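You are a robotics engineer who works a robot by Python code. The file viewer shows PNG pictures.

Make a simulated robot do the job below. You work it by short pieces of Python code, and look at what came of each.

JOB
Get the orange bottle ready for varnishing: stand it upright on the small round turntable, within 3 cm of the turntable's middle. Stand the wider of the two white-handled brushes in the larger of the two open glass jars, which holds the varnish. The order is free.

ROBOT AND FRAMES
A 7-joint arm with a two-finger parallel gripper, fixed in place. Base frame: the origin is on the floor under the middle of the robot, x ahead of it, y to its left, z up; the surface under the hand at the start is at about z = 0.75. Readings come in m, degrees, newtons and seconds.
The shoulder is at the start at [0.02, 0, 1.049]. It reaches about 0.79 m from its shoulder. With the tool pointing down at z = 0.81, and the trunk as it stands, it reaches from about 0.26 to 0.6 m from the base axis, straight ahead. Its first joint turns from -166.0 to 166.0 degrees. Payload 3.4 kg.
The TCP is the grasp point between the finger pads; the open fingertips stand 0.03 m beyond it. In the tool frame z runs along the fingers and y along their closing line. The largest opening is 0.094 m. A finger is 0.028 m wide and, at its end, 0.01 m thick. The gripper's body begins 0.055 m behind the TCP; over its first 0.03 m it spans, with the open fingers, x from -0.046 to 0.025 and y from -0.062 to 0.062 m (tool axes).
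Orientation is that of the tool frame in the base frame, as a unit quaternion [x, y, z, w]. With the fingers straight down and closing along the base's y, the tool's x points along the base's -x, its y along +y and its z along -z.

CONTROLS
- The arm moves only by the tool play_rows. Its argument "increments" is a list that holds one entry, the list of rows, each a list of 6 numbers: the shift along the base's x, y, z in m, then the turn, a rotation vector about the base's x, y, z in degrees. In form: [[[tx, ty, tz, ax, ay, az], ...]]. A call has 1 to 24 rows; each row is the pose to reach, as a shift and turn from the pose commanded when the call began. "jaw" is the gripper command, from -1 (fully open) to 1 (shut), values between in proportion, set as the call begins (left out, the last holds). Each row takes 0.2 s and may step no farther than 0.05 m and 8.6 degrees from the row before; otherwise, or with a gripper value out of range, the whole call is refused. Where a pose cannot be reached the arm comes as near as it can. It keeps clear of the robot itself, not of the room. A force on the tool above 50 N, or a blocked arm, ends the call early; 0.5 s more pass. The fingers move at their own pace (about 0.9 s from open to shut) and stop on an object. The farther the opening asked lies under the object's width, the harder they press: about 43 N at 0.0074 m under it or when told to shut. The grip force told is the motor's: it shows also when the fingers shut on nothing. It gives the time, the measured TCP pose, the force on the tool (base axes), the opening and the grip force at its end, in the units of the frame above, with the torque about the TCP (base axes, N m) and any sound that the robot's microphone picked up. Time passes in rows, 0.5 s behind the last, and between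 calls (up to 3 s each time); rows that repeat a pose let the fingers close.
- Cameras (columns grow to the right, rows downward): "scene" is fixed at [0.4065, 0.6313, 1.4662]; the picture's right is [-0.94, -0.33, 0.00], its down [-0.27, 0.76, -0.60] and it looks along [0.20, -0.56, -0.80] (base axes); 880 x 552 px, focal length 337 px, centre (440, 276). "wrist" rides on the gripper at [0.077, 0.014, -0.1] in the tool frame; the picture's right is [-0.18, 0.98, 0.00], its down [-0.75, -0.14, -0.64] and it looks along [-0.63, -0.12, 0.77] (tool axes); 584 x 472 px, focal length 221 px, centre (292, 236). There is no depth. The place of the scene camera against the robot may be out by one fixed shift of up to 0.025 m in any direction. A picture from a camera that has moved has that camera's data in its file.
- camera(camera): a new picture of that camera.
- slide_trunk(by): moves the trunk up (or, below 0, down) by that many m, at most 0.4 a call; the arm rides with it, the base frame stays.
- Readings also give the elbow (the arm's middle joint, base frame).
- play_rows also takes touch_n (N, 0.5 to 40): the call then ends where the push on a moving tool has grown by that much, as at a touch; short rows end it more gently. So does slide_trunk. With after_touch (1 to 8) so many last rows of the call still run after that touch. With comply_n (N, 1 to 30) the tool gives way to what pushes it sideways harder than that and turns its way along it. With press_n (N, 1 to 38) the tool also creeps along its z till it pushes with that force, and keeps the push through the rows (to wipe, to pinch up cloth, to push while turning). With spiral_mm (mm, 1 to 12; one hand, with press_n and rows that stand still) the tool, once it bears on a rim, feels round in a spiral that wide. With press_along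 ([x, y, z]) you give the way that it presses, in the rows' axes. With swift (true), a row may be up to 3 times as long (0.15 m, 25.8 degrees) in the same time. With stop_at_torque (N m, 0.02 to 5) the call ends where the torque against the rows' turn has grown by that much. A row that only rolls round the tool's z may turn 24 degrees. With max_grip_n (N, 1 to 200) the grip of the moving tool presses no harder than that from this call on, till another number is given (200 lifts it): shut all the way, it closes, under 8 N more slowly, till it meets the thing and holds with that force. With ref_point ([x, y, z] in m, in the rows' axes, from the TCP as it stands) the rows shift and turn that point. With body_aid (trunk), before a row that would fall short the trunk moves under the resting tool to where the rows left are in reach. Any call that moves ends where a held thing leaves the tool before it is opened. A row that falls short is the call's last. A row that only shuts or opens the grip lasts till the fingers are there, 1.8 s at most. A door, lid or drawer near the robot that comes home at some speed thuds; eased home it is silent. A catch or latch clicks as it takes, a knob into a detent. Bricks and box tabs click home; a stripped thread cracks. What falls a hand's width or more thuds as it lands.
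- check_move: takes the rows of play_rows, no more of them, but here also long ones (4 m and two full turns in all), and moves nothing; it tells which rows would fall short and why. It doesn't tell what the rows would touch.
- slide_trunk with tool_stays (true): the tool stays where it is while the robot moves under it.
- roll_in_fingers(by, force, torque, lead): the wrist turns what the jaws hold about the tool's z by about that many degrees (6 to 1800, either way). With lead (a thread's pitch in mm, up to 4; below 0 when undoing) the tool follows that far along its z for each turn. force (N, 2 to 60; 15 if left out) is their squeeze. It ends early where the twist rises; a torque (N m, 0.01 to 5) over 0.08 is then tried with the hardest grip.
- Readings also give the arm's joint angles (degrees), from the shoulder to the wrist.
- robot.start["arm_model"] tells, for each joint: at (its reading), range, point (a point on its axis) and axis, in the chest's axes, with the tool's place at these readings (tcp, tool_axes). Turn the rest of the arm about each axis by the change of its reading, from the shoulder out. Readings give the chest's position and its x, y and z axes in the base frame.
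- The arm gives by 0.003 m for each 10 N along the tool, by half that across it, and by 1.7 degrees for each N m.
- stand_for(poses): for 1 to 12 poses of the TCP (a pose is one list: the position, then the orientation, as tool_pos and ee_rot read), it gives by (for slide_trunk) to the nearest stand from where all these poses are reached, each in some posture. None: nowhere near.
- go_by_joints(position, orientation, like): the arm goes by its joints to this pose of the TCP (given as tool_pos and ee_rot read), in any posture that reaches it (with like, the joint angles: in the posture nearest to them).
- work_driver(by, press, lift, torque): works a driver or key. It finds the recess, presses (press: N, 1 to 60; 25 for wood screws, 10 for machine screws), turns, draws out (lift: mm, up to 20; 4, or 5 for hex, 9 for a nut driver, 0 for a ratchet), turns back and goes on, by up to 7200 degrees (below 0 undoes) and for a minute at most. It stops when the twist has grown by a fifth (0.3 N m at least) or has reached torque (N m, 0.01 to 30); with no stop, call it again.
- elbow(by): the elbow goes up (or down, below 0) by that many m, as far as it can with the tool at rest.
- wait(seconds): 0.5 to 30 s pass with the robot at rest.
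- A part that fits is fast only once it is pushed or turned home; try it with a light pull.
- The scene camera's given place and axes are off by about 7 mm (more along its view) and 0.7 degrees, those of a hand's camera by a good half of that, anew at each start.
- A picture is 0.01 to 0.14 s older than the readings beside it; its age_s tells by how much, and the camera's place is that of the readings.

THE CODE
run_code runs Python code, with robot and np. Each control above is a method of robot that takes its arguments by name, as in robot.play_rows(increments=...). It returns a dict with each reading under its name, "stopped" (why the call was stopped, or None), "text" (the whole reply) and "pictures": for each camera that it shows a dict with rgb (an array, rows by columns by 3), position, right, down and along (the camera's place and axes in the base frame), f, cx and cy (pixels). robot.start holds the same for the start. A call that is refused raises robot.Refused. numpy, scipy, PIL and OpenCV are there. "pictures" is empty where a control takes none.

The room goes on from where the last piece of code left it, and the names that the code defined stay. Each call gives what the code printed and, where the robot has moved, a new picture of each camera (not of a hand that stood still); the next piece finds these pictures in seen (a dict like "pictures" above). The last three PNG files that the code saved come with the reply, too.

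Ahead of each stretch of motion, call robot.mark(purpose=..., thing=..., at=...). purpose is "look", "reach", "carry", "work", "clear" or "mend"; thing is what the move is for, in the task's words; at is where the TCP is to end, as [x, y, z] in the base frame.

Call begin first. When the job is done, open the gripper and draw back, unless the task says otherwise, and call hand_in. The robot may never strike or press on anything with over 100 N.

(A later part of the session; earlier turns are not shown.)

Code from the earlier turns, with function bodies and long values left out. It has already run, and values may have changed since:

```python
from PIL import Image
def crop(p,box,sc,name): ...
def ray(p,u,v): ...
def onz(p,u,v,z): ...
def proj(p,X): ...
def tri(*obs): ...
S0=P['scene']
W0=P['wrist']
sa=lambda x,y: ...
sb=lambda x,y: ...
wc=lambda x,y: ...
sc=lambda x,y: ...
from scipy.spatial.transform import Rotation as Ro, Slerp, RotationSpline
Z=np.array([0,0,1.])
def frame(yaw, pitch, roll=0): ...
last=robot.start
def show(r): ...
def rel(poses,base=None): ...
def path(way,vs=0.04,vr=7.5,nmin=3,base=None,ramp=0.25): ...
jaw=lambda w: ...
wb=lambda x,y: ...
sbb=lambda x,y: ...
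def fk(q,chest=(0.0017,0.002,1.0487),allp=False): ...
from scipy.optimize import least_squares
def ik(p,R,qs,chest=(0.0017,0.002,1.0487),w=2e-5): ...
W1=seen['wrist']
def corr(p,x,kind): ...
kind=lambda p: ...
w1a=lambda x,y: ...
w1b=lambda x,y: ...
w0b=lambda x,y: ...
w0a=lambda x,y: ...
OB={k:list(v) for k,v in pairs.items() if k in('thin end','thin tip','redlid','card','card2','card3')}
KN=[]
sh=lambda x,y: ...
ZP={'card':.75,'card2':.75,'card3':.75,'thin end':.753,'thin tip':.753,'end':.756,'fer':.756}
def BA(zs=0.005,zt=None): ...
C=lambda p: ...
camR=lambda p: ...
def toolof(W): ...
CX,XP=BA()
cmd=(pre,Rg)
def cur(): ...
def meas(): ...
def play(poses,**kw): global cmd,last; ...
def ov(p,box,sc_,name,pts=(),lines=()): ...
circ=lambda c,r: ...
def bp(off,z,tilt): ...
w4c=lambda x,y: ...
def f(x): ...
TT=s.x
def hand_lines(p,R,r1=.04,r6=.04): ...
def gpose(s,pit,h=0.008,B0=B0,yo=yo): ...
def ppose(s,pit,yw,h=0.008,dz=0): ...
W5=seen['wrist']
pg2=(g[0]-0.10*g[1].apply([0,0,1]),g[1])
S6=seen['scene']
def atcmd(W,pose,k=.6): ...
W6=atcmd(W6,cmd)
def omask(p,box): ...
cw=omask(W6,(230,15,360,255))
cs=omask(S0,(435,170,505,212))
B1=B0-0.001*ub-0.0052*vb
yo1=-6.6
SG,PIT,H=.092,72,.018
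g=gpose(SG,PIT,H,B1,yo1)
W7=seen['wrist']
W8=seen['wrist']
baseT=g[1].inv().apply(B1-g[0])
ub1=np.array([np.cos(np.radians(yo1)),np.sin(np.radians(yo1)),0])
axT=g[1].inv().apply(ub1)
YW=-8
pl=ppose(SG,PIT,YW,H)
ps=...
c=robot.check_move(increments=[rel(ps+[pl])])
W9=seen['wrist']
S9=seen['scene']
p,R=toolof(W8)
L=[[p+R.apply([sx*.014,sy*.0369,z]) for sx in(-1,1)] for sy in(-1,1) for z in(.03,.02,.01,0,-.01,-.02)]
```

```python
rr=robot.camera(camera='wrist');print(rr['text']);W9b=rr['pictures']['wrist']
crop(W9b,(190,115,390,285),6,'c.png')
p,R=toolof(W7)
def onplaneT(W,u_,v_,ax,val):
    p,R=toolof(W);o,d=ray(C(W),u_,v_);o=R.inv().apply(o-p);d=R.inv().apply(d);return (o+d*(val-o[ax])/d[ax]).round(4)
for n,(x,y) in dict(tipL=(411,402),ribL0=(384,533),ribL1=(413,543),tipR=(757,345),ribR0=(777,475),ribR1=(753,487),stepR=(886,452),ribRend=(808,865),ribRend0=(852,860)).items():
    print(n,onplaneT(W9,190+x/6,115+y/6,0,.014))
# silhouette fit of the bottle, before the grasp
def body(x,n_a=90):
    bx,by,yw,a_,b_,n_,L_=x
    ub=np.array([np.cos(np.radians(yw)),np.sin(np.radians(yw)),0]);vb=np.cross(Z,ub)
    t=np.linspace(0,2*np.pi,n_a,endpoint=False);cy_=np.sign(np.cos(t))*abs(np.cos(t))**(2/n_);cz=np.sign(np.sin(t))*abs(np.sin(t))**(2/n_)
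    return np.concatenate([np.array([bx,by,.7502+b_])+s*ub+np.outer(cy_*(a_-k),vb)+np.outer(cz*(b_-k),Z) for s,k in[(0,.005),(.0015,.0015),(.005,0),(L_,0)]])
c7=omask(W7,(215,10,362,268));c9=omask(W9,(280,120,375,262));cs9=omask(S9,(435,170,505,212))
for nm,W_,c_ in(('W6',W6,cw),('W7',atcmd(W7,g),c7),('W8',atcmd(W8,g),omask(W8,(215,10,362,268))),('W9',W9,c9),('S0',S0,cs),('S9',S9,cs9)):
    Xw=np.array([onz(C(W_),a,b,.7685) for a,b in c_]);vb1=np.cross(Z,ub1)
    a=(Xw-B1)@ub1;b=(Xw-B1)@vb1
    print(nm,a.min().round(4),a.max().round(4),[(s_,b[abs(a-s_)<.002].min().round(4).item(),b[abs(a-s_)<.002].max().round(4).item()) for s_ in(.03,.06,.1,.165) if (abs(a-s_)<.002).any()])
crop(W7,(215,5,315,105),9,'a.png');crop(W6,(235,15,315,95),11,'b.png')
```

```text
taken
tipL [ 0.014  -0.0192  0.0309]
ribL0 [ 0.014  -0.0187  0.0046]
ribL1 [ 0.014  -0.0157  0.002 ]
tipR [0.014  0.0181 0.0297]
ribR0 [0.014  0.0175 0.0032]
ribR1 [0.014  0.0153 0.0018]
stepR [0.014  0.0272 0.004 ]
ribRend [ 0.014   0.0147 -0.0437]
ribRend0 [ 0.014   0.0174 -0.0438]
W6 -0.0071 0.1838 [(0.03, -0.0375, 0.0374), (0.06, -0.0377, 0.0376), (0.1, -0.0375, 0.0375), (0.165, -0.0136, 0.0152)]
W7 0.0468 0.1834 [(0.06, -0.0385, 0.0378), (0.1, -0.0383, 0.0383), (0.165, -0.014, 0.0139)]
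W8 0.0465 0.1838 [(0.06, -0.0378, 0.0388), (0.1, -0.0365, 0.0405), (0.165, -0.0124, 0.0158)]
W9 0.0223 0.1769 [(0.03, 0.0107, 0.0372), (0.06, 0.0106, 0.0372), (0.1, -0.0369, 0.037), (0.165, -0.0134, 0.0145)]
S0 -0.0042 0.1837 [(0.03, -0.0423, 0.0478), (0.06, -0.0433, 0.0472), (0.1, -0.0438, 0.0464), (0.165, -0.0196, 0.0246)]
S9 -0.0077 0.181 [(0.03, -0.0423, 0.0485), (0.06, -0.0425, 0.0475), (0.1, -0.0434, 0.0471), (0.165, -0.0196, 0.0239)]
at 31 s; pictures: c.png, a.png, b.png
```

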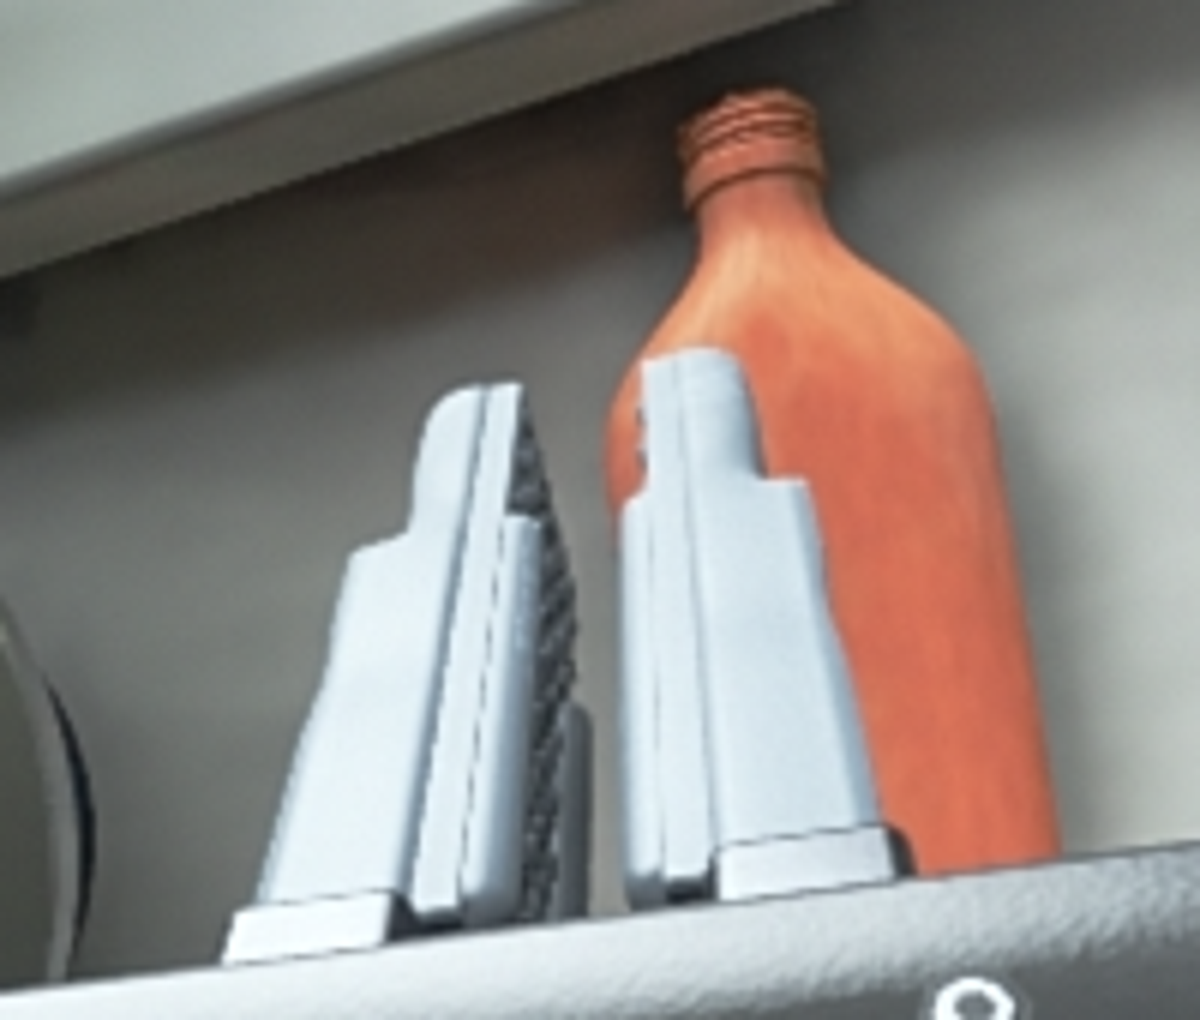

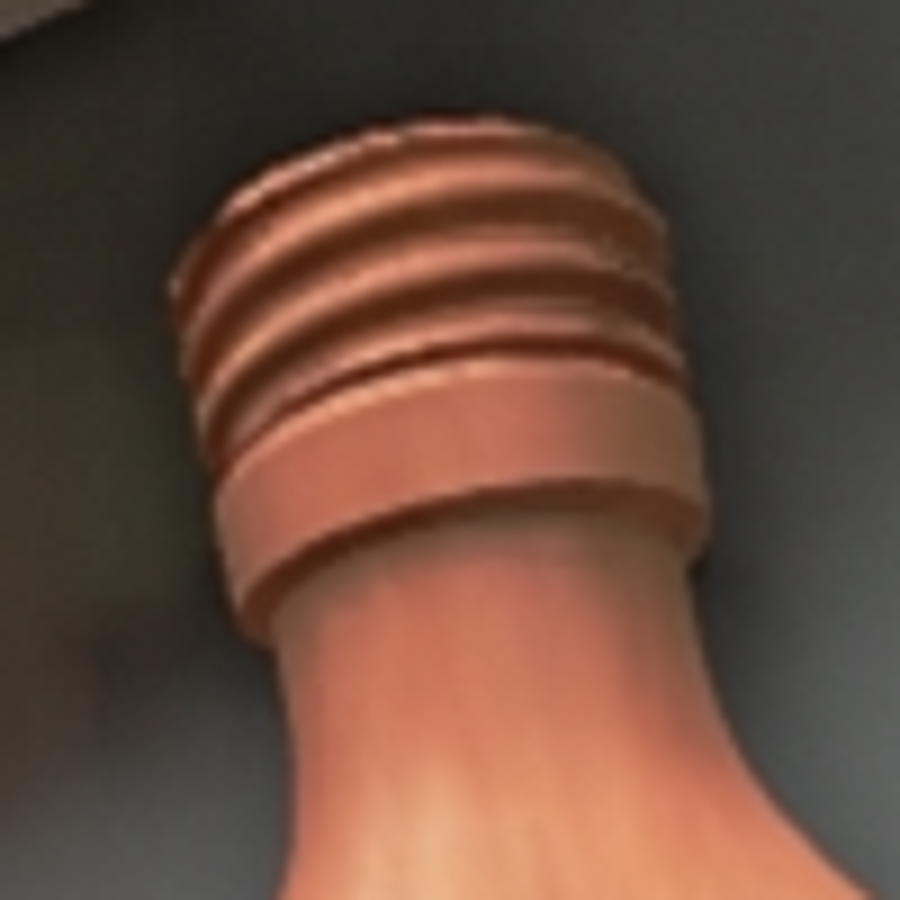

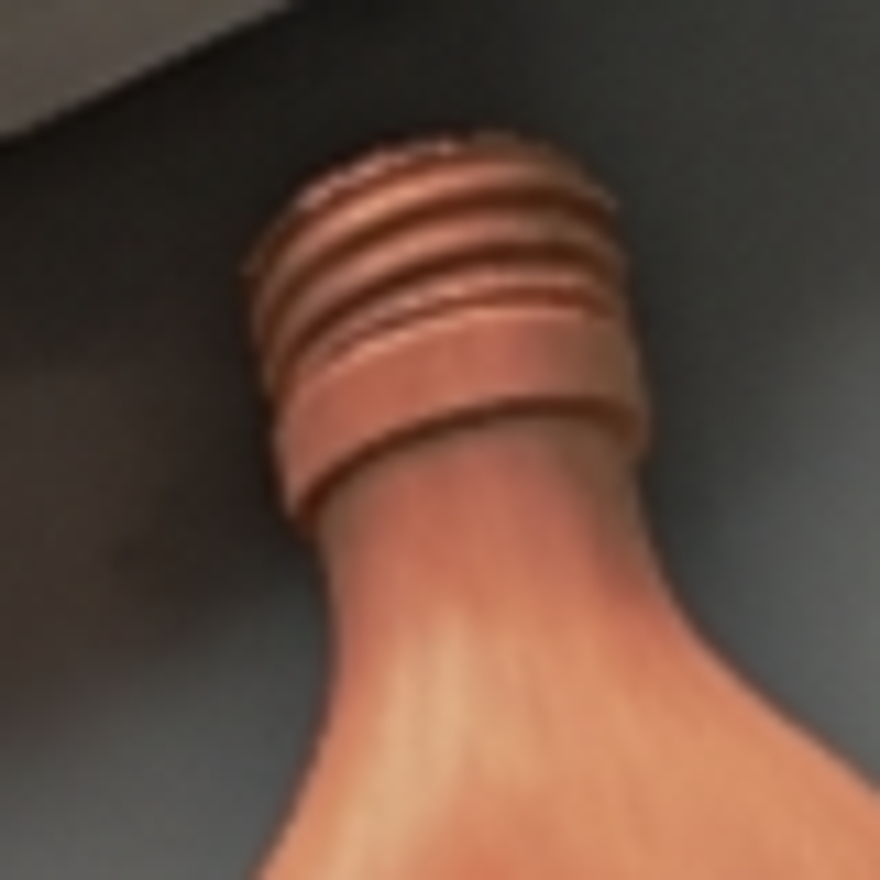

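```python
def finger_lines(p,R,w):
    L=[]
    for sy in(-1,1):
        for y in(w/2,w/2+.01):
            L.append([p+R.apply(v) for v in[(-.014,sy*y,-.044),(-.014,sy*y,.03),(.014,sy*y,.03),(.014,sy*y,-.044)]])
    return L
ov(S6,(435,140,515,215),13,'a.png',[],finger_lines(pg2[0],pg2[1],.094))
crop(W6,(380,20,584,320),4,'b.png')
crop(S0,(455,140,565,205),11,'c.png')
print('ring',tri((C(atcmd(W7,g,1)),215+243/9,5+618/9),(C(atcmd(W6,pg2,1)),235+292/11,15+512/11)),tri((C(atcmd(W7,g,1)),215+707/9,5+520/9),(C(atcmd(W6,pg2,1)),235+649/11,15+425/11)))
def spot(W,u_,v_,r=9):
    im=np.asarray(W['rgb']).astype(float)[v_-r:v_+r+1,u_-r:u_+r+1];y=(im[...,0]+im[...,1])/2-im[...,2];y=np.clip(y-np.median(y)-.3*(y.max()-np.median(y)),0,None)
    yy,xx=np.mgrid[-r:r+1,-r:r+1];return u_+.5+(y*xx).sum()/y.sum(),v_+.5+(y*yy).sum()/y.sum()
ob=[(C(atcmd(W6,pg2,1)),*spot(W6,466,196)),(C(atcmd(W7,g,1)),*spot(W7,530,266,12)),(C(W9),*spot(W9,481,252)),(C(S0),*spot(S0,505,171,2))]
print('spot',tri(*ob),tri(*ob[:3]),[onz(*o,.7502).round(4) for o in ob])
```

```text
ring (array([ 0.6987, -0.1999,  0.7632]), [0.0006, 0.0006]) (array([ 0.6876, -0.2265,  0.7887]), [0.0004, 0.0004])
spot (array([ 0.5235, -0.363 ,  0.7464]), [0.0018, 0.002, 0.0039, 0.0028]) (array([ 0.5214, -0.3655,  0.7438]), [0.0026, 0.0019, 0.0028]) [array([ 0.5269, -0.3613,  0.7502]), array([ 0.5255, -0.3623,  0.7502]), array([ 0.5206, -0.3598,  0.7502]), array([ 0.5249, -0.3545,  0.7502])]
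at 31 s; pictures: a.png, b.png, c.png
```

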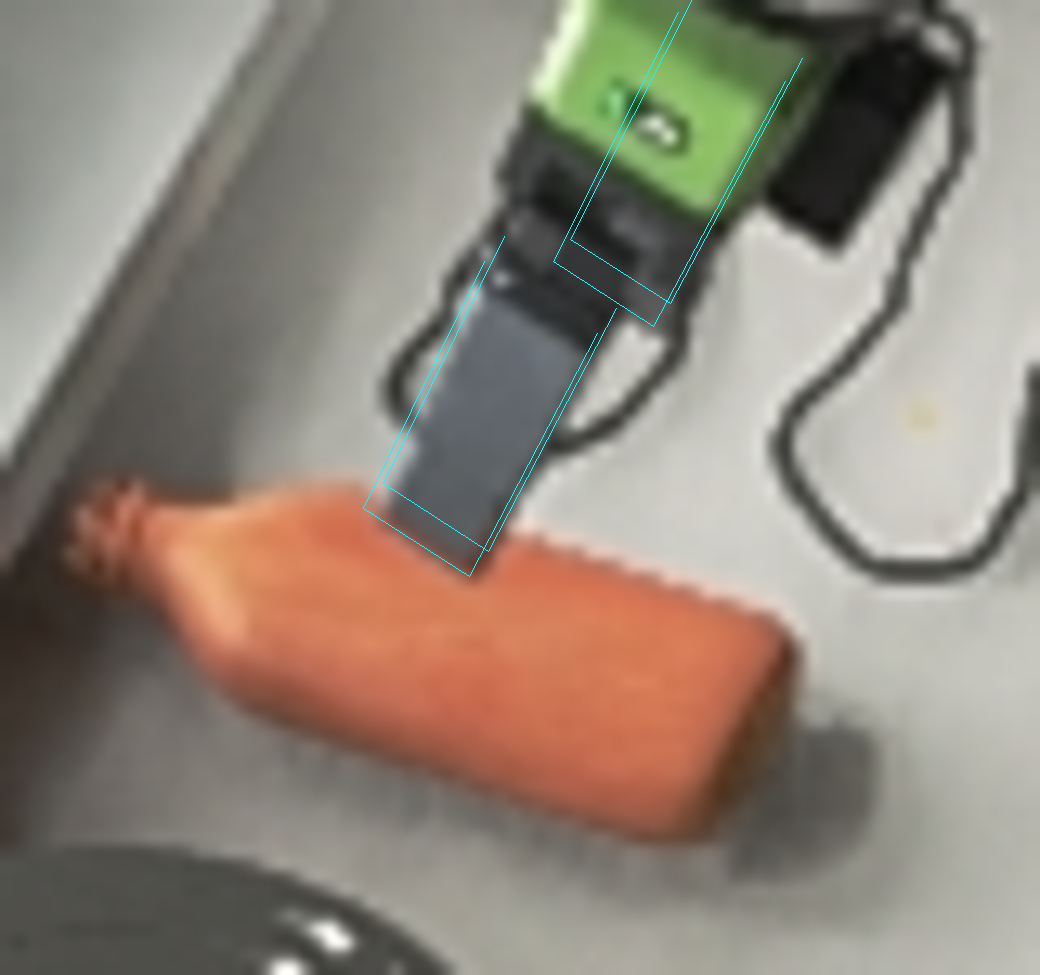

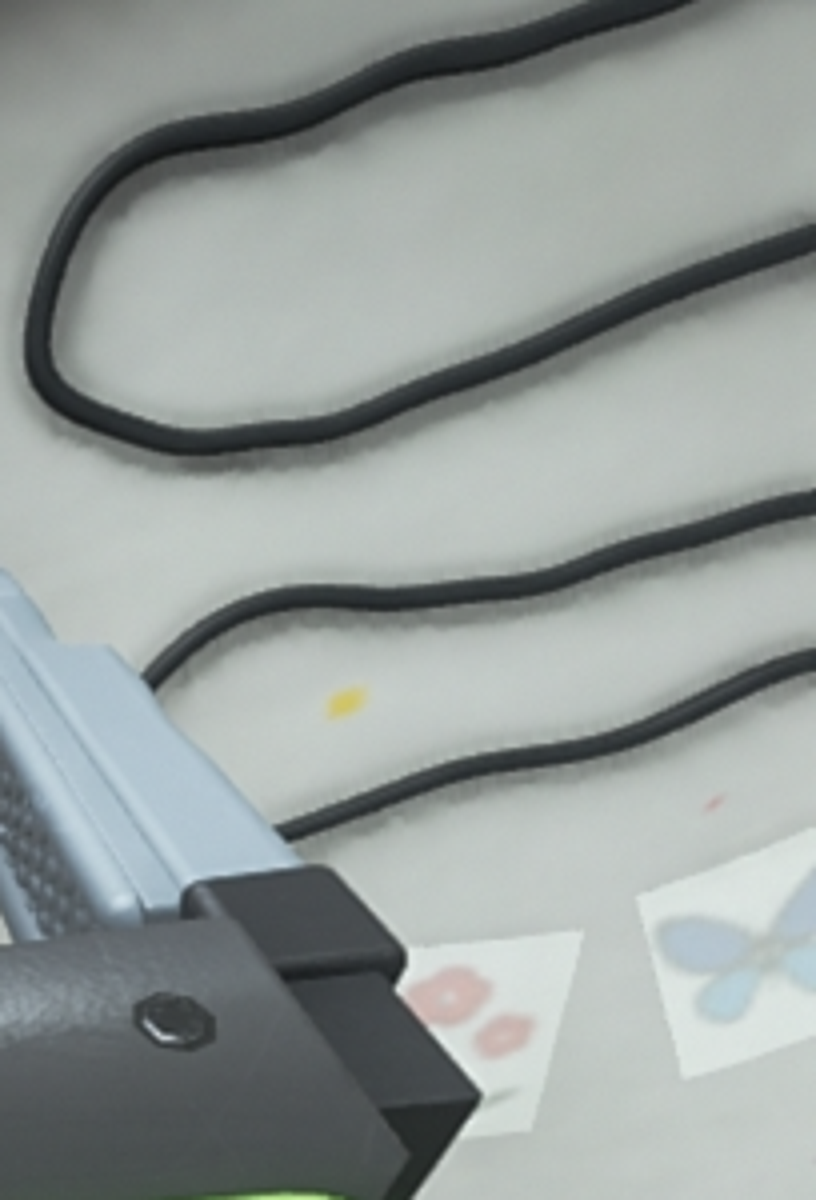

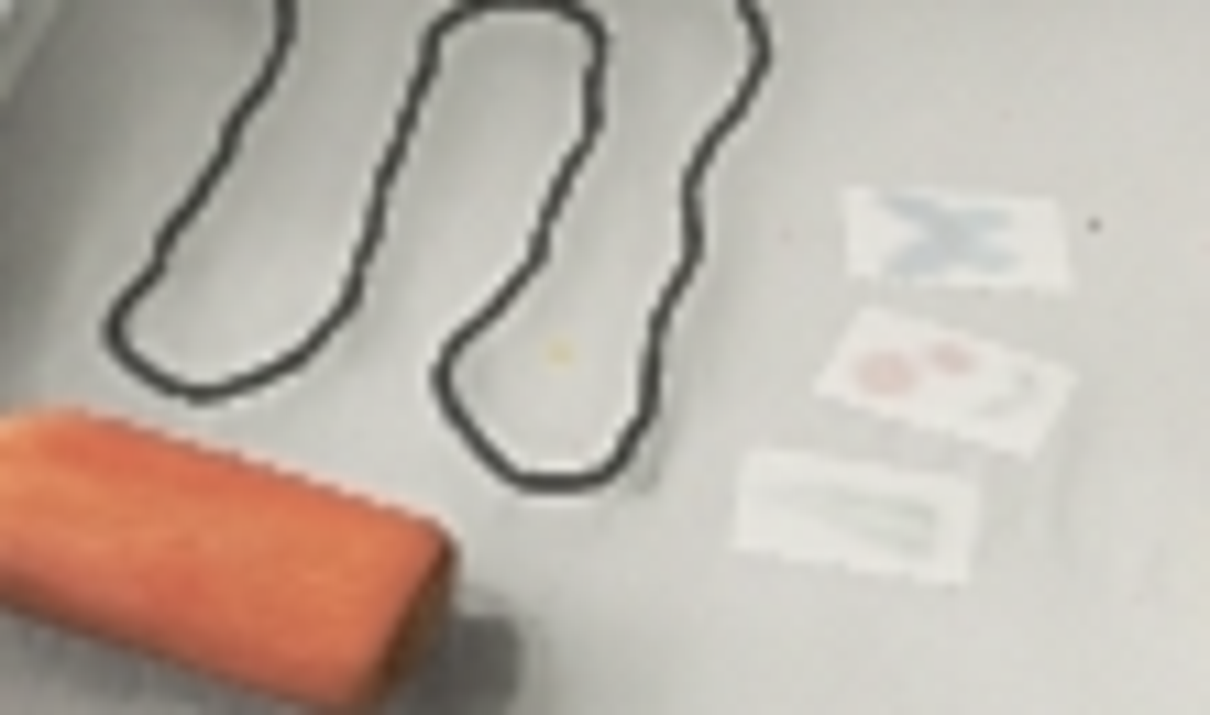

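```python
crop(W7,(500,320,584,410),10,'a.png');crop(W9b,(490,295,584,395),10,'b.png');crop(W6,(470,220,584,315),9,'c.png')
```

```text
at 31 s; pictures: a.png, b.png, c.png
```

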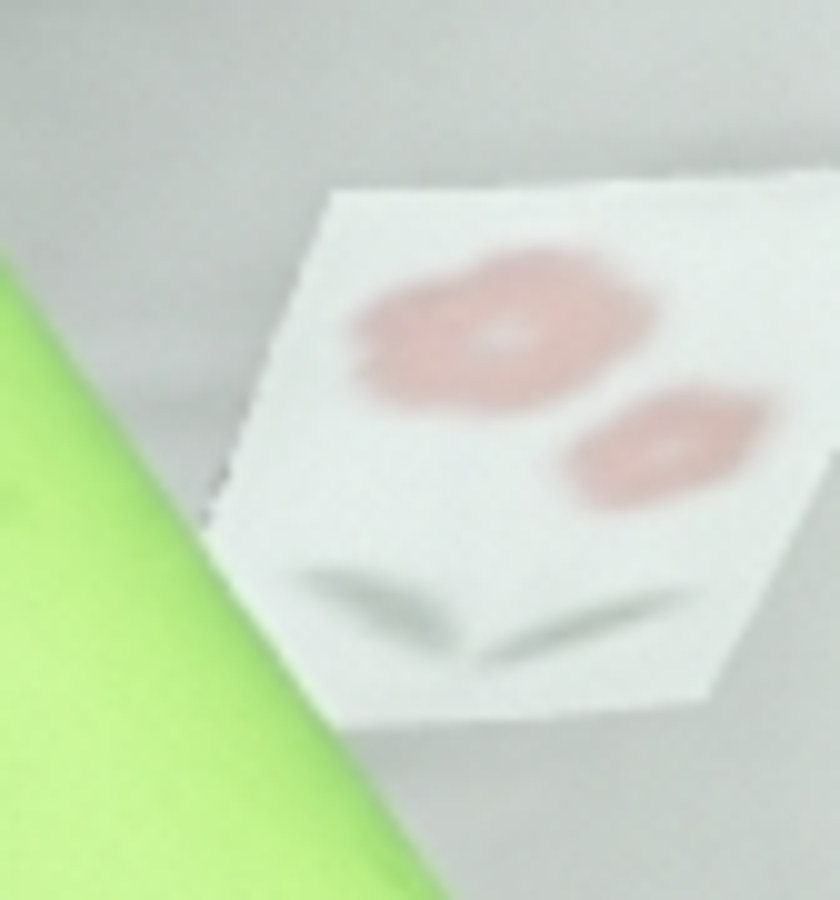

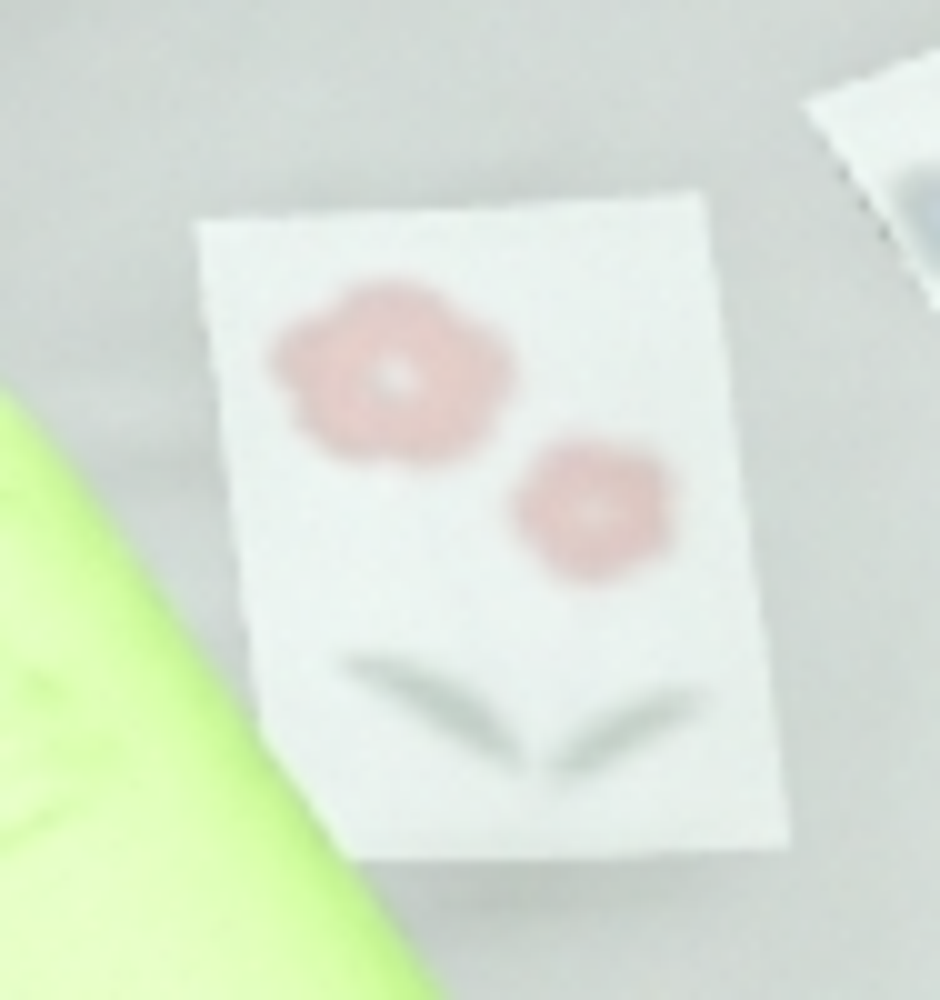

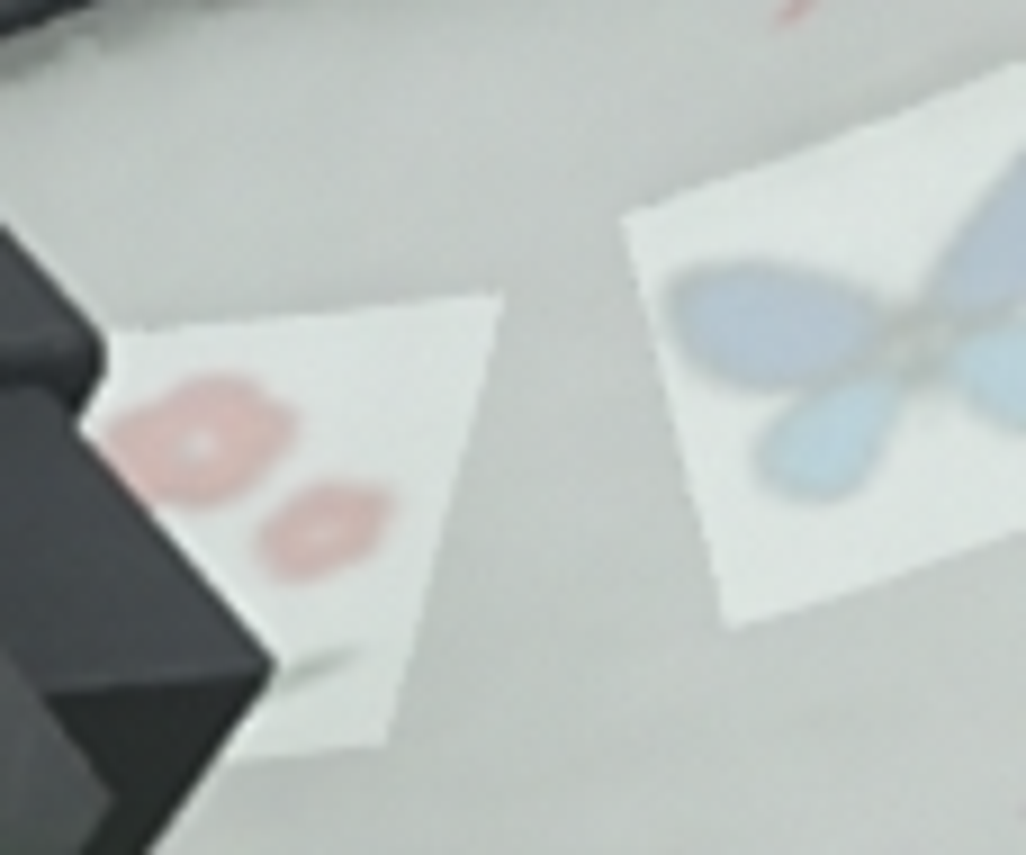

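```python
W7c=atcmd(W7,g)
a7=lambda x,y:(W7c,500+x/10,320+y/10);a9=lambda x,y:(W9b,490+x/10,295+y/10);a6=lambda x,y:(W6,470+x/9,220+y/9);s2=lambda x,y:(S0,455+x/11,140+y/11)
OB2={k:v for k,v in OB.items() if k not in('tt','card','card2','card3')}
OB2['fl1']=[a7(503,337),a9(396,376),a6(201,444),s2(887,374),wc(250,541)]
OB2['fl2']=[a7(668,450),a9(595,512),a6(324,532),s2(952,357)]
OB2['cA']=[a7(333,189),a9(194,221),s2(814,388)]
OB2['cB']=[a9(703,191),a6(503,293),s2(870,305)]
OB2['cC']=[a7(708,700),a9(791,848),a6(386,745),s2(1079,374)]
OB2['cD']=[a9(801,103),a6(620,220),s2(851,278)]
OB2['cE']=[a6(731,631),s2(1074,291)]
OB2['spot']=[(W6,*spot(W6,466,196)),(W7c,*spot(W7,530,266,12)),(W9b,*spot(W9b,481,252)),s2(560,352)]
OB2['tt']=[(W5,70.5,73.5),(W6,65.5,235),(W9b,123,258.5),sc(347,493)]
ZP2=dict(ZP);ZP2.update({k:.7503 for k in('fl1','fl2','cA','cB','cC','cD','cE','spot')})
views=[W0,W1,W5,W6,W7c,W9b];vid={id(v):i for i,v in enumerate(views)}
def edge_pts(W,cont,smin,smax,n=14):
    Xw=np.array([onz(C(W),a,b,.7685) for a,b in cont]);a=(Xw-B1)@ub1;b=(Xw-B1)@vb1;out=[]
    im=np.asarray(W['rgb']).astype(np.float32);im=im[...,0]-.5*(im[...,1]+im[...,2])
    from scipy.ndimage import map_coordinates
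    for sg in(-1,1):
        m=(a>smin)&(a<smax)&(b*sg>.03);pts=cont[m];c0=pts.mean(0);d=np.linalg.svd(pts-c0)[2];t=(pts-c0)@d[0]
        for seg in (np.linspace(t.min(),0,30),np.linspace(0,t.max(),30)):
            k=np.linspace(-4,4,81);G_=c0+seg[:,None,None]*d[0]+k[None,:,None]*d[1]
            pr=map_coordinates(im,[G_[...,1]-.5,G_[...,0]-.5],order=3).mean(0);gr=np.abs(np.gradient(pr));w=np.clip(gr-.6*gr.max(),0,None)
            out.append((W,*(c0+seg.mean()*d[0]+(w@k/w.sum())*d[1])))
    return out
ED=edge_pts(W6,cw,.02,.11)+edge_pts(W7c,c7,.06,.11)+edge_pts(S0,cs,.02,.105)
keys=list(OB2);X0=np.array([tri(*[(C(p),a,b) for p,a,b in OB2[k]])[0] for k in keys]);nv=len(views)
def cam2(p,x):
    q=corr(p,x,kind(p))
    if id(p) in vid:
        e=x[13+6*vid[id(p)]:19+6*vid[id(p)]];Rr=Ro.from_rotvec(e[3:]).as_matrix();q['position']=q['position']+e[:3]
        for k in('right','down','along'):q[k]=Rr@q[k]
    return q
def f(x):
    bo=x[13+6*nv:18+6*nv];X=x[18+6*nv:].reshape(-1,3);r=[];cc={id(v):cam2(v,x) for v in views+[S0]}
    for k,Xi in zip(keys,X):
        for p,u_,v_ in OB2[k]: r+=list((proj(cc[id(p)],Xi)-[u_,v_])/0.5)
        if k in ZP2: r.append((Xi[2]-ZP2[k]-x[12])/(0.0005 if ZP2[k]<.751 else .0015))
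    for Xi,p,u_,v_,sg in KN: r+=list((proj(corr(p,x,kind(p)),Xi)-[u_,v_])/sg)
    db,dy,a_,b_,n_=bo;yw=np.radians(yo1)+dy;u2=np.array([np.cos(yw),np.sin(yw),0]);v2=np.cross(Z,u2);c0=B1+db*vb1;c0[2]=.75+x[12]+b_;qq=n_/(n_-1)
    for p,u_,v_ in ED:
        o,d=ray(cc[id(p)],u_,v_);nn=np.cross(d,u2);nn/=np.linalg.norm(nn);h=(abs(a_*nn@v2)**qq+abs(b_*nn[2])**qq)**(1/qq)
        r.append((abs(nn@(o-c0))-h)/(0.25*np.linalg.norm(o-c0-.07*u2)/p['f']))
    r+=list(x[0:3]/0.012)+list(x[3:6]/0.01)+list(x[6:9]/0.004)+list(x[9:12]/0.006)+[x[12]/.003,(n_-2.6)/.7]
    r+=list((x[13:13+6*nv].reshape(-1,6)/[.0015,.0015,.0015,.004,.004,.004]).ravel())
    return np.array(r)
s=least_squares(f,np.r_[CX,np.zeros(6*nv),0,0,.037,.02,2.5,X0.ravel()],loss='soft_l1',x_scale='jac');x=s.x
cov=np.linalg.inv(s.jac.T@s.jac);sd=np.sqrt(np.diag(cov))
print('rms',np.sqrt(np.mean(s.fun**2)),'table',.75+x[12],sd[12]);print('bottle',x[13+6*nv:18+6*nv].round(4),sd[13+6*nv:18+6*nv].round(4))
print(x[:12].round(4),CX[:12].round(4));print(x[13:13+6*nv].reshape(-1,6).round(4));print('tt',x[18+6*nv:].reshape(-1,3)[keys.index('tt')])
X2=x.copy()
```

```text
rms 0.4062714417721518 table 0.7499875057763757 0.0017519876844476986
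bottle [ 1.0000e-04 -3.3000e-03  3.7200e-02  1.9900e-02  2.1938e+00] [0.0012 0.0063 0.0003 0.0016 0.2395]
[-0.0119  0.007   0.0023 -0.      0.0044 -0.0078  0.0008  0.0064  0.0016
 -0.0008 -0.0021  0.005 ] [-0.0107  0.0051  0.0027 -0.0036  0.0026 -0.008   0.0007  0.0057  0.0007
 -0.007   0.0006  0.0031]
[[ 0.0005 -0.0006  0.0005 -0.0006 -0.0017  0.0003]
 [-0.0001 -0.0004 -0.0002 -0.0009  0.0007  0.0005]
 [-0.0001 -0.0002 -0.     -0.0002  0.0002 -0.0003]
 [-0.0004 -0.0004  0.0004  0.001   0.0009 -0.0022]
 [-0.0001  0.0003  0.     -0.0005 -0.0003 -0.0012]
 [ 0.0015  0.0004  0.      0.0002 -0.0013  0.0002]]
tt [0.61991819 0.01986713 0.8109297 ]
at 31 s; pictures: none, as the robot has not moved
```

```python
CX=X2[:13].copy();TT[:3]=[.620,.020,.811]
B2=B1-0.003*ub1;B2[2]=.770;yo1=-6.7
SG,PIT,H=.080,77,.019
g=gpose(SG,PIT,H,B2,yo1);zt=g[1].apply([0,0,1]);pl=ppose(SG,PIT,YW,H)
print(g[0],'box',pl[0]+pl[1].apply([-.046,0,-.095]),'wrist',pl[0]+pl[1].apply([0,0,-.205]))
pre2=(g[0]-0.055*zt,g[1])
ps=path([pre2],vs=.02,vr=5)
c=robot.check_move(increments=[rel(ps+[g,(g[0]+[-.004,0,.04],g[1]),([.60,-.165,.915],frame(-7,45,180)),([.60,-.075,.94],frame(-7.5,10,180)),pl])]);print(len(ps),c['text'])
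if 'every row' in c['text']:
    robot.mark(purpose="mend",thing="orange bottle",at=[float(v) for v in g[0]])
    r=play(ps,jaw=-1)
```

```text
[ 0.60351468 -0.20350041  0.78851303] box [0.52024986 0.03401897 0.82053456] wrist [0.40386519 0.05037577 0.84061096]
8 every row is in reach
{'stopped': None, 'time': 32.7, 'tool_pos': [0.5937, -0.2031, 0.8415], 'ee_rot': [0.992, -0.059, 0.11, 0.005], 'force': [-0.2, -0.4, 1.3], 'wrist_torque': [0.03, 0.01, 0.0], 'width': 0.094, 'grasp_force': 0.1, 'joint angles': [23.4, 72.0, 16.4, 42.1, 20.5, 51.9, 149.0], 'elbow': [0.3149, -0.1176, 1.116], "joints allow a turn about the tool's z of": [50.0, -360.0], 'trunk travel left (down, up)': [-0.167, 0.218], 'chest position': [0.0018, 0.0007, 1.0484]}
at 33 s; pictures: scene, wrist
```

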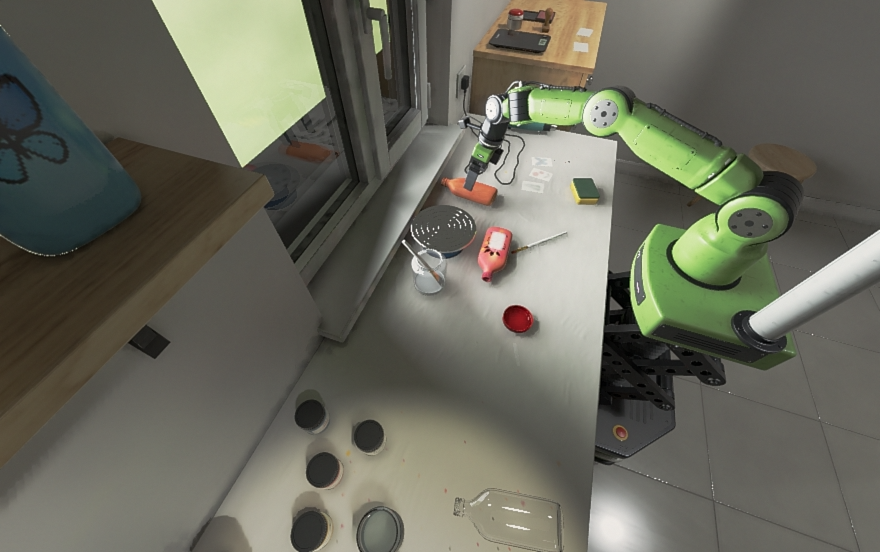

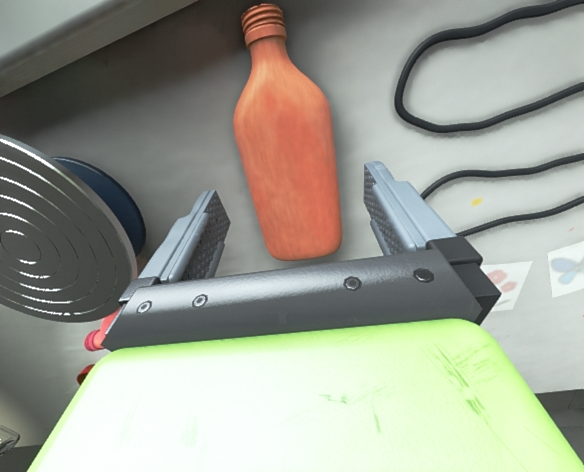

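```python
W10=seen['wrist'];print(toolof(W10)[0],cmd[0],(toolof(W10)[1]*cmd[1].inv()).as_rotvec(degrees=True))
c10=omask(W10,(228,2,350,262))
ub1=np.array([np.cos(np.radians(yo1)),np.sin(np.radians(yo1)),0]);vb1=np.cross(Z,ub1)
for W_ in(W10,atcmd(W10,cmd,1)):
    Xw=np.array([onz(C(W_),a,b,.77) for a,b in c10]);a=(Xw-B2)@ub1;b=(Xw-B2)@vb1
    print(a.min().round(4),a.max().round(4),[(s_,b[abs(a-s_)<.002].min().round(4).item(),b[abs(a-s_)<.002].max().round(4).item()) for s_ in(.02,.06,.1,.165)])
    print('spot',onz(C(W_),*spot(W10,477,202),.7502),X2[18+6*nv:].reshape(-1,3)[keys.index('spot')])
```

```text
[ 0.58967586 -0.20389866  0.84298375] [ 0.59122687 -0.20205692  0.84210338] [ 0.32234461  0.20199826 -0.04414503]
-0.0107 0.1804 [(0.02, -0.0372, 0.0371), (0.06, -0.0375, 0.0374), (0.1, -0.0372, 0.0373), (0.165, -0.0136, 0.0141)]
spot [ 0.52321349 -0.36102761  0.7502    ] [ 0.52479134 -0.36023572  0.75008753]
-0.0088 0.1814 [(0.02, -0.035, 0.0389), (0.06, -0.0353, 0.0392), (0.1, -0.0351, 0.039), (0.165, -0.0116, 0.0159)]
spot [ 0.525251   -0.35860178  0.7502    ] [ 0.52479134 -0.36023572  0.75008753]
at 33 s; pictures: none, as the robot has not moved
```

```python
B2=B2-0.002*ub1+0.0006*vb1
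g=gpose(SG,PIT,H,B2,yo1)
robot.mark(purpose="mend",thing="orange bottle",at=[float(v) for v in g[0]])
r=play(path([g],vs=.014))
if not r['stopped']: r=play([g],jaw=1,max_grip_n=200)
```

```text
{'stopped': None, 'time': 34.3, 'tool_pos': [0.6027, -0.2046, 0.7889], 'ee_rot': [0.992, -0.059, 0.111, 0.005], 'force': [0.6, -0.2, 0.4], 'wrist_torque': [0.01, 0.0, 0.0], 'width': 0.094, 'grasp_force': 0.0, 'joint angles': [21.4, 82.6, 13.8, 29.5, 17.8, 54.0, 150.0], 'elbow': [0.3238, -0.1078, 1.0559], "joints allow a turn about the tool's z of": [30.0, -360.0], 'trunk travel left (down, up)': [-0.167, 0.218], 'chest position': [0.0016, 0.0007, 1.0484]}
{'stopped': None, 'time': 35.8, 'tool_pos': [0.6028, -0.2043, 0.7886], 'ee_rot': [0.992, -0.058, 0.111, 0.007], 'force': [0.4, -1.0, 0.2], 'mean force': [0.24, -0.07, 0.15], 'wrist_torque': [0.02, 0.08, 0.02], 'width': 0.0735, 'grasp_force': 42.8, 'joint angles': [21.2, 82.6, 13.7, 29.5, 18.0, 53.9, 149.8], 'elbow': [0.324, -0.1102, 1.0579], "joints allow a turn about the tool's z of": [30.0, -360.0], 'trunk travel left (down, up)': [-0.167, 0.218], 'chest position': [0.0017, 0.0007, 1.0484]}
at 36 s; pictures: scene, wrist
```

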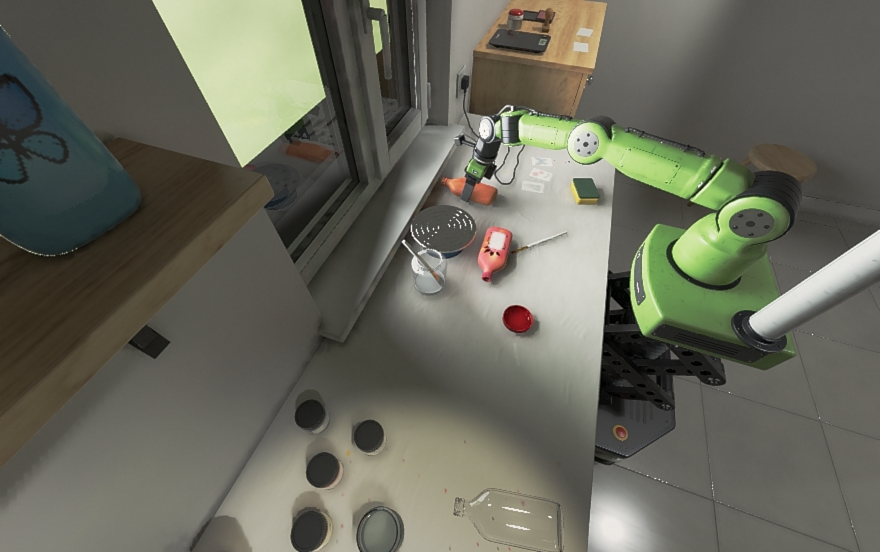

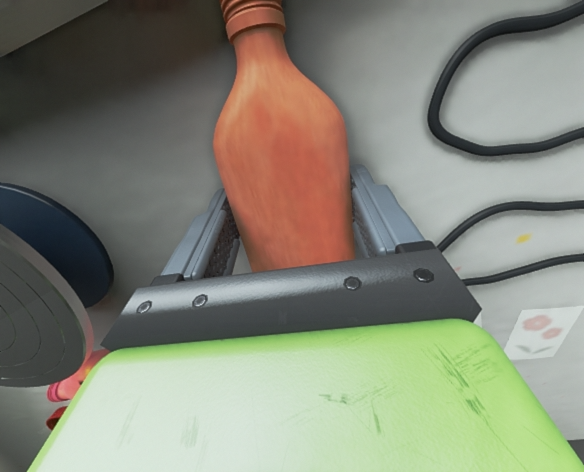

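```python
W11=seen['wrist'];S11=seen['scene']
baseT=g[1].inv().apply(B2-g[0]);axT=g[1].inv().apply(ub1)
robot.mark(purpose="carry",thing="orange bottle",at=[float(v) for v in pl[0]])
r=play([(g[0]+np.array([-.15,.02,1])*h,g[1]) for h in(.002,.005,.009,.014,.018,.02)])
W12=robot.camera(camera='wrist')['pictures']['wrist']
def side(ws,box,k,name):
    ims=[Image.fromarray(np.asarray(w['rgb']).astype(np.uint8)).crop(box) for w in ws];o=Image.new('RGB',(ims[0].width*len(ims),ims[0].height))
    for i,m in enumerate(ims):o.paste(m,(i*m.width,0))
    o.resize((int(o.width*k),int(o.height*k)),Image.BICUBIC).save(name)
side([W11,W12],(190,0,390,280),3.5,'a.png')
```

```text
{'stopped': None, 'time': 37.3, 'tool_pos': [0.6012, -0.203, 0.8085], 'ee_rot': [0.992, -0.059, 0.112, 0.006], 'force': [-0.3, 0.1, -1.5], 'wrist_torque': [0.01, -0.02, -0.05], 'width': 0.0735, 'grasp_force': 42.9, 'joint angles': [22.0, 78.4, 15.3, 34.7, 20.0, 52.6, 148.8], 'elbow': [0.3235, -0.1104, 1.0803], "joints allow a turn about the tool's z of": [40.0, -360.0], 'trunk travel left (down, up)': [-0.167, 0.218], 'chest position': [0.0017, 0.0006, 1.0484]}
at 37 s; pictures: scene, wrist, a.png
```

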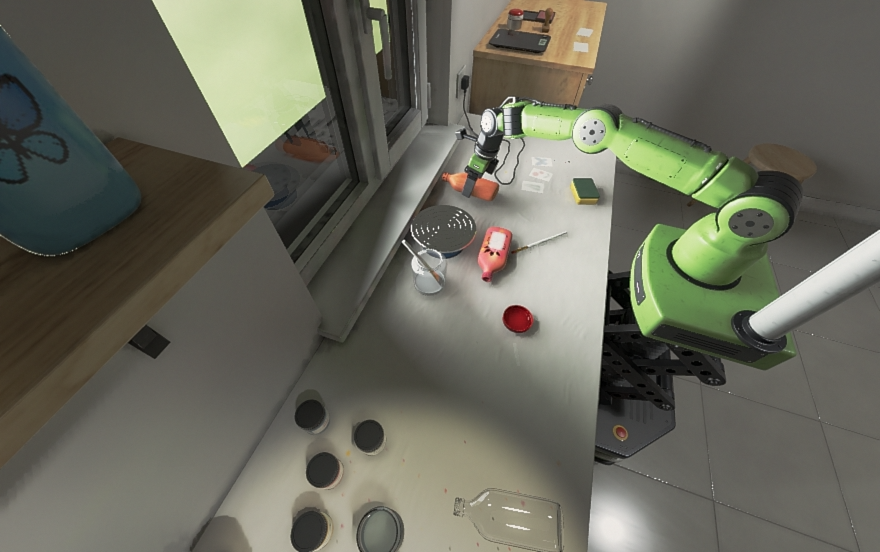

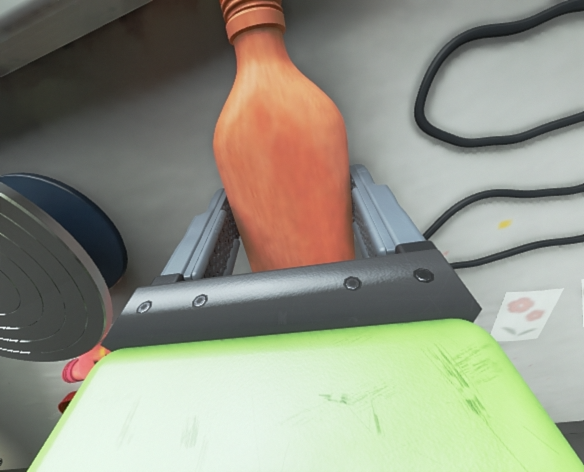

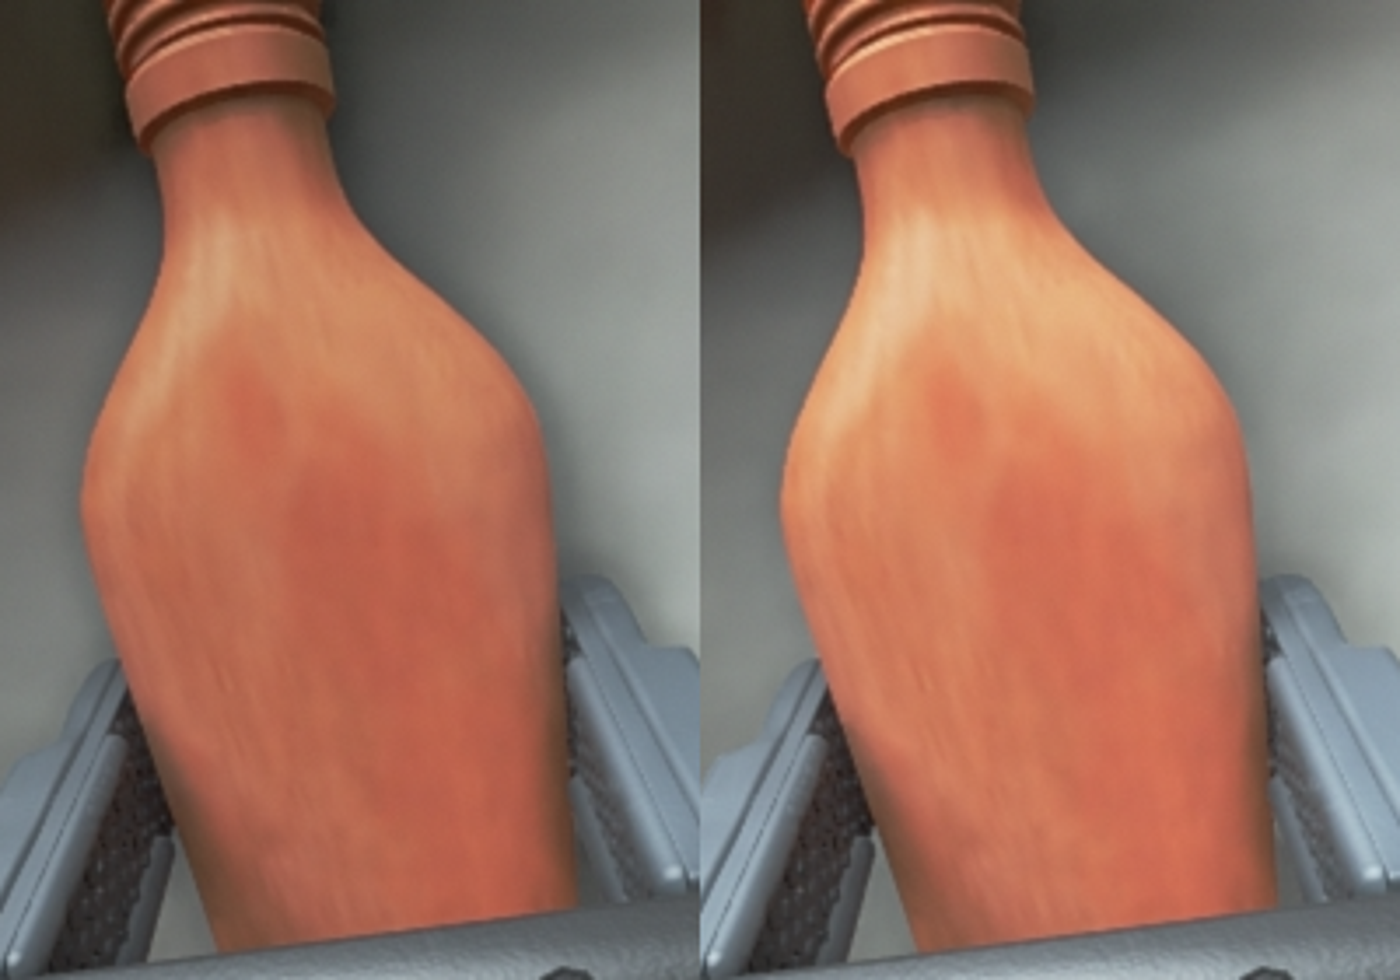

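```python
def bpose(b,tilt,yw): 
    R=frame(yw,PIT-tilt,180);return (np.array(b)-R.apply(baseT),R)
ps=path([bpose([.526,-.192,.803],14,-6.8),bpose([.555,-.165,.825],48,-7),bpose([.595,-.105,.838],76,-7.6),bpose(TT[:3]+[0,0,.022],90,YW)],vs=0.022,vr=4.9)
print(len(ps));print(np.array([np.r_[p+R.apply(baseT),p+R.apply(baseT+.18*axT),p+R.apply([0,0,-.205])] for p,R in ps]).round(3))
c=robot.check_move(increments=[rel(ps)]);print(c['text'])
if 'every row' in c['text']:
    r=play(ps)
    W13=robot.camera(camera='wrist')['pictures']['wrist'];side([W11,W13],(190,0,390,280),3.5,'a.png')
```

```text
24
[[ 5.230e-01 -1.930e-01  7.920e-01  7.020e-01 -2.140e-01  7.970e-01
   5.470e-01 -1.960e-01  1.011e+00]
 [ 5.240e-01 -1.930e-01  7.950e-01  7.020e-01 -2.140e-01  8.100e-01
   5.350e-01 -1.950e-01  1.015e+00]
 [ 5.240e-01 -1.930e-01  7.990e-01  7.010e-01 -2.140e-01  8.290e-01
   5.180e-01 -1.920e-01  1.020e+00]
 [ 5.260e-01 -1.920e-01  8.030e-01  6.990e-01 -2.130e-01  8.470e-01
   5.010e-01 -1.890e-01  1.022e+00]
 [ 5.290e-01 -1.910e-01  8.070e-01  6.980e-01 -2.110e-01  8.650e-01
   4.860e-01 -1.850e-01  1.023e+00]
 [ 5.320e-01 -1.880e-01  8.100e-01  6.950e-01 -2.080e-01  8.820e-01
   4.710e-01 -1.810e-01  1.022e+00]
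 [ 5.350e-01 -1.850e-01  8.130e-01  6.920e-01 -2.040e-01  8.990e-01
   4.580e-01 -1.750e-01  1.019e+00]
 [ 5.390e-01 -1.810e-01  8.170e-01  6.890e-01 -1.990e-01  9.150e-01
   4.450e-01 -1.690e-01  1.015e+00]
 [ 5.440e-01 -1.760e-01  8.200e-01  6.850e-01 -1.930e-01  9.310e-01
   4.340e-01 -1.630e-01  1.010e+00]
 [ 5.490e-01 -1.710e-01  8.230e-01  6.800e-01 -1.870e-01  9.450e-01
   4.240e-01 -1.560e-01  1.003e+00]
 [ 5.540e-01 -1.660e-01  8.250e-01  6.750e-01 -1.800e-01  9.580e-01
   4.150e-01 -1.480e-01  9.940e-01]
 [ 5.600e-01 -1.590e-01  8.270e-01  6.700e-01 -1.730e-01  9.690e-01
   4.070e-01 -1.400e-01  9.840e-01]
 [ 5.670e-01 -1.510e-01  8.300e-01  6.640e-01 -1.630e-01  9.810e-01
   4.010e-01 -1.300e-01  9.740e-01]
 [ 5.740e-01 -1.410e-01  8.330e-01  6.580e-01 -1.520e-01  9.910e-01
   3.970e-01 -1.190e-01  9.620e-01]
 [ 5.810e-01 -1.300e-01  8.350e-01  6.520e-01 -1.400e-01  1.001e+00
   3.940e-01 -1.060e-01  9.500e-01]
 [ 5.880e-01 -1.180e-01  8.370e-01  6.450e-01 -1.260e-01  1.008e+00
   3.920e-01 -9.200e-02  9.350e-01]
 [ 5.950e-01 -1.050e-01  8.380e-01  6.380e-01 -1.110e-01  1.013e+00
   3.920e-01 -7.800e-02  9.190e-01]
 [ 6.000e-01 -8.400e-02  8.380e-01  6.340e-01 -8.900e-02  1.015e+00
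   3.930e-01 -5.600e-02  9.080e-01]
 [ 6.050e-01 -6.300e-02  8.380e-01  6.310e-01 -6.700e-02  1.016e+00
   3.950e-01 -3.500e-02  8.990e-01]
 [ 6.090e-01 -4.200e-02  8.370e-01  6.280e-01 -4.500e-02  1.016e+00
   3.970e-01 -1.300e-02  8.900e-01]
 [ 6.130e-01 -2.200e-02  8.360e-01  6.250e-01 -2.300e-02  1.016e+00
   3.990e-01  8.000e-03  8.810e-01]
 [ 6.160e-01 -1.000e-03  8.350e-01  6.220e-01 -2.000e-03  1.015e+00
   4.010e-01  2.900e-02  8.720e-01]
 [ 6.190e-01  1.300e-02  8.340e-01  6.210e-01  1.300e-02  1.014e+00
   4.030e-01  4.300e-02  8.660e-01]
 [ 6.200e-01  2.000e-02  8.330e-01  6.200e-01  2.000e-02  1.013e+00
   4.040e-01  5.000e-02  8.630e-01]]
every row is in reach
{'stopped': None, 'time': 43.5, 'tool_pos': [0.6036, 0.0206, 0.9086], 'ee_rot': [0.62, -0.044, 0.781, 0.056], 'force': [0.5, -1.3, -1.8], 'wrist_torque': [-0.01, 0.03, -0.05], 'width': 0.0735, 'grasp_force': 43.6, 'joint angles': [30.4, 116.2, 65.4, 90.0, -83.3, -45.1, 28.7], 'elbow': [0.2802, -0.1135, 0.8945], "joints allow a turn about the tool's z of": [140.0, -200.0], 'trunk travel left (down, up)': [-0.167, 0.218], 'chest position': [0.0014, 0.0012, 1.0486]}
at 43 s; pictures: scene, wrist, a.png
```

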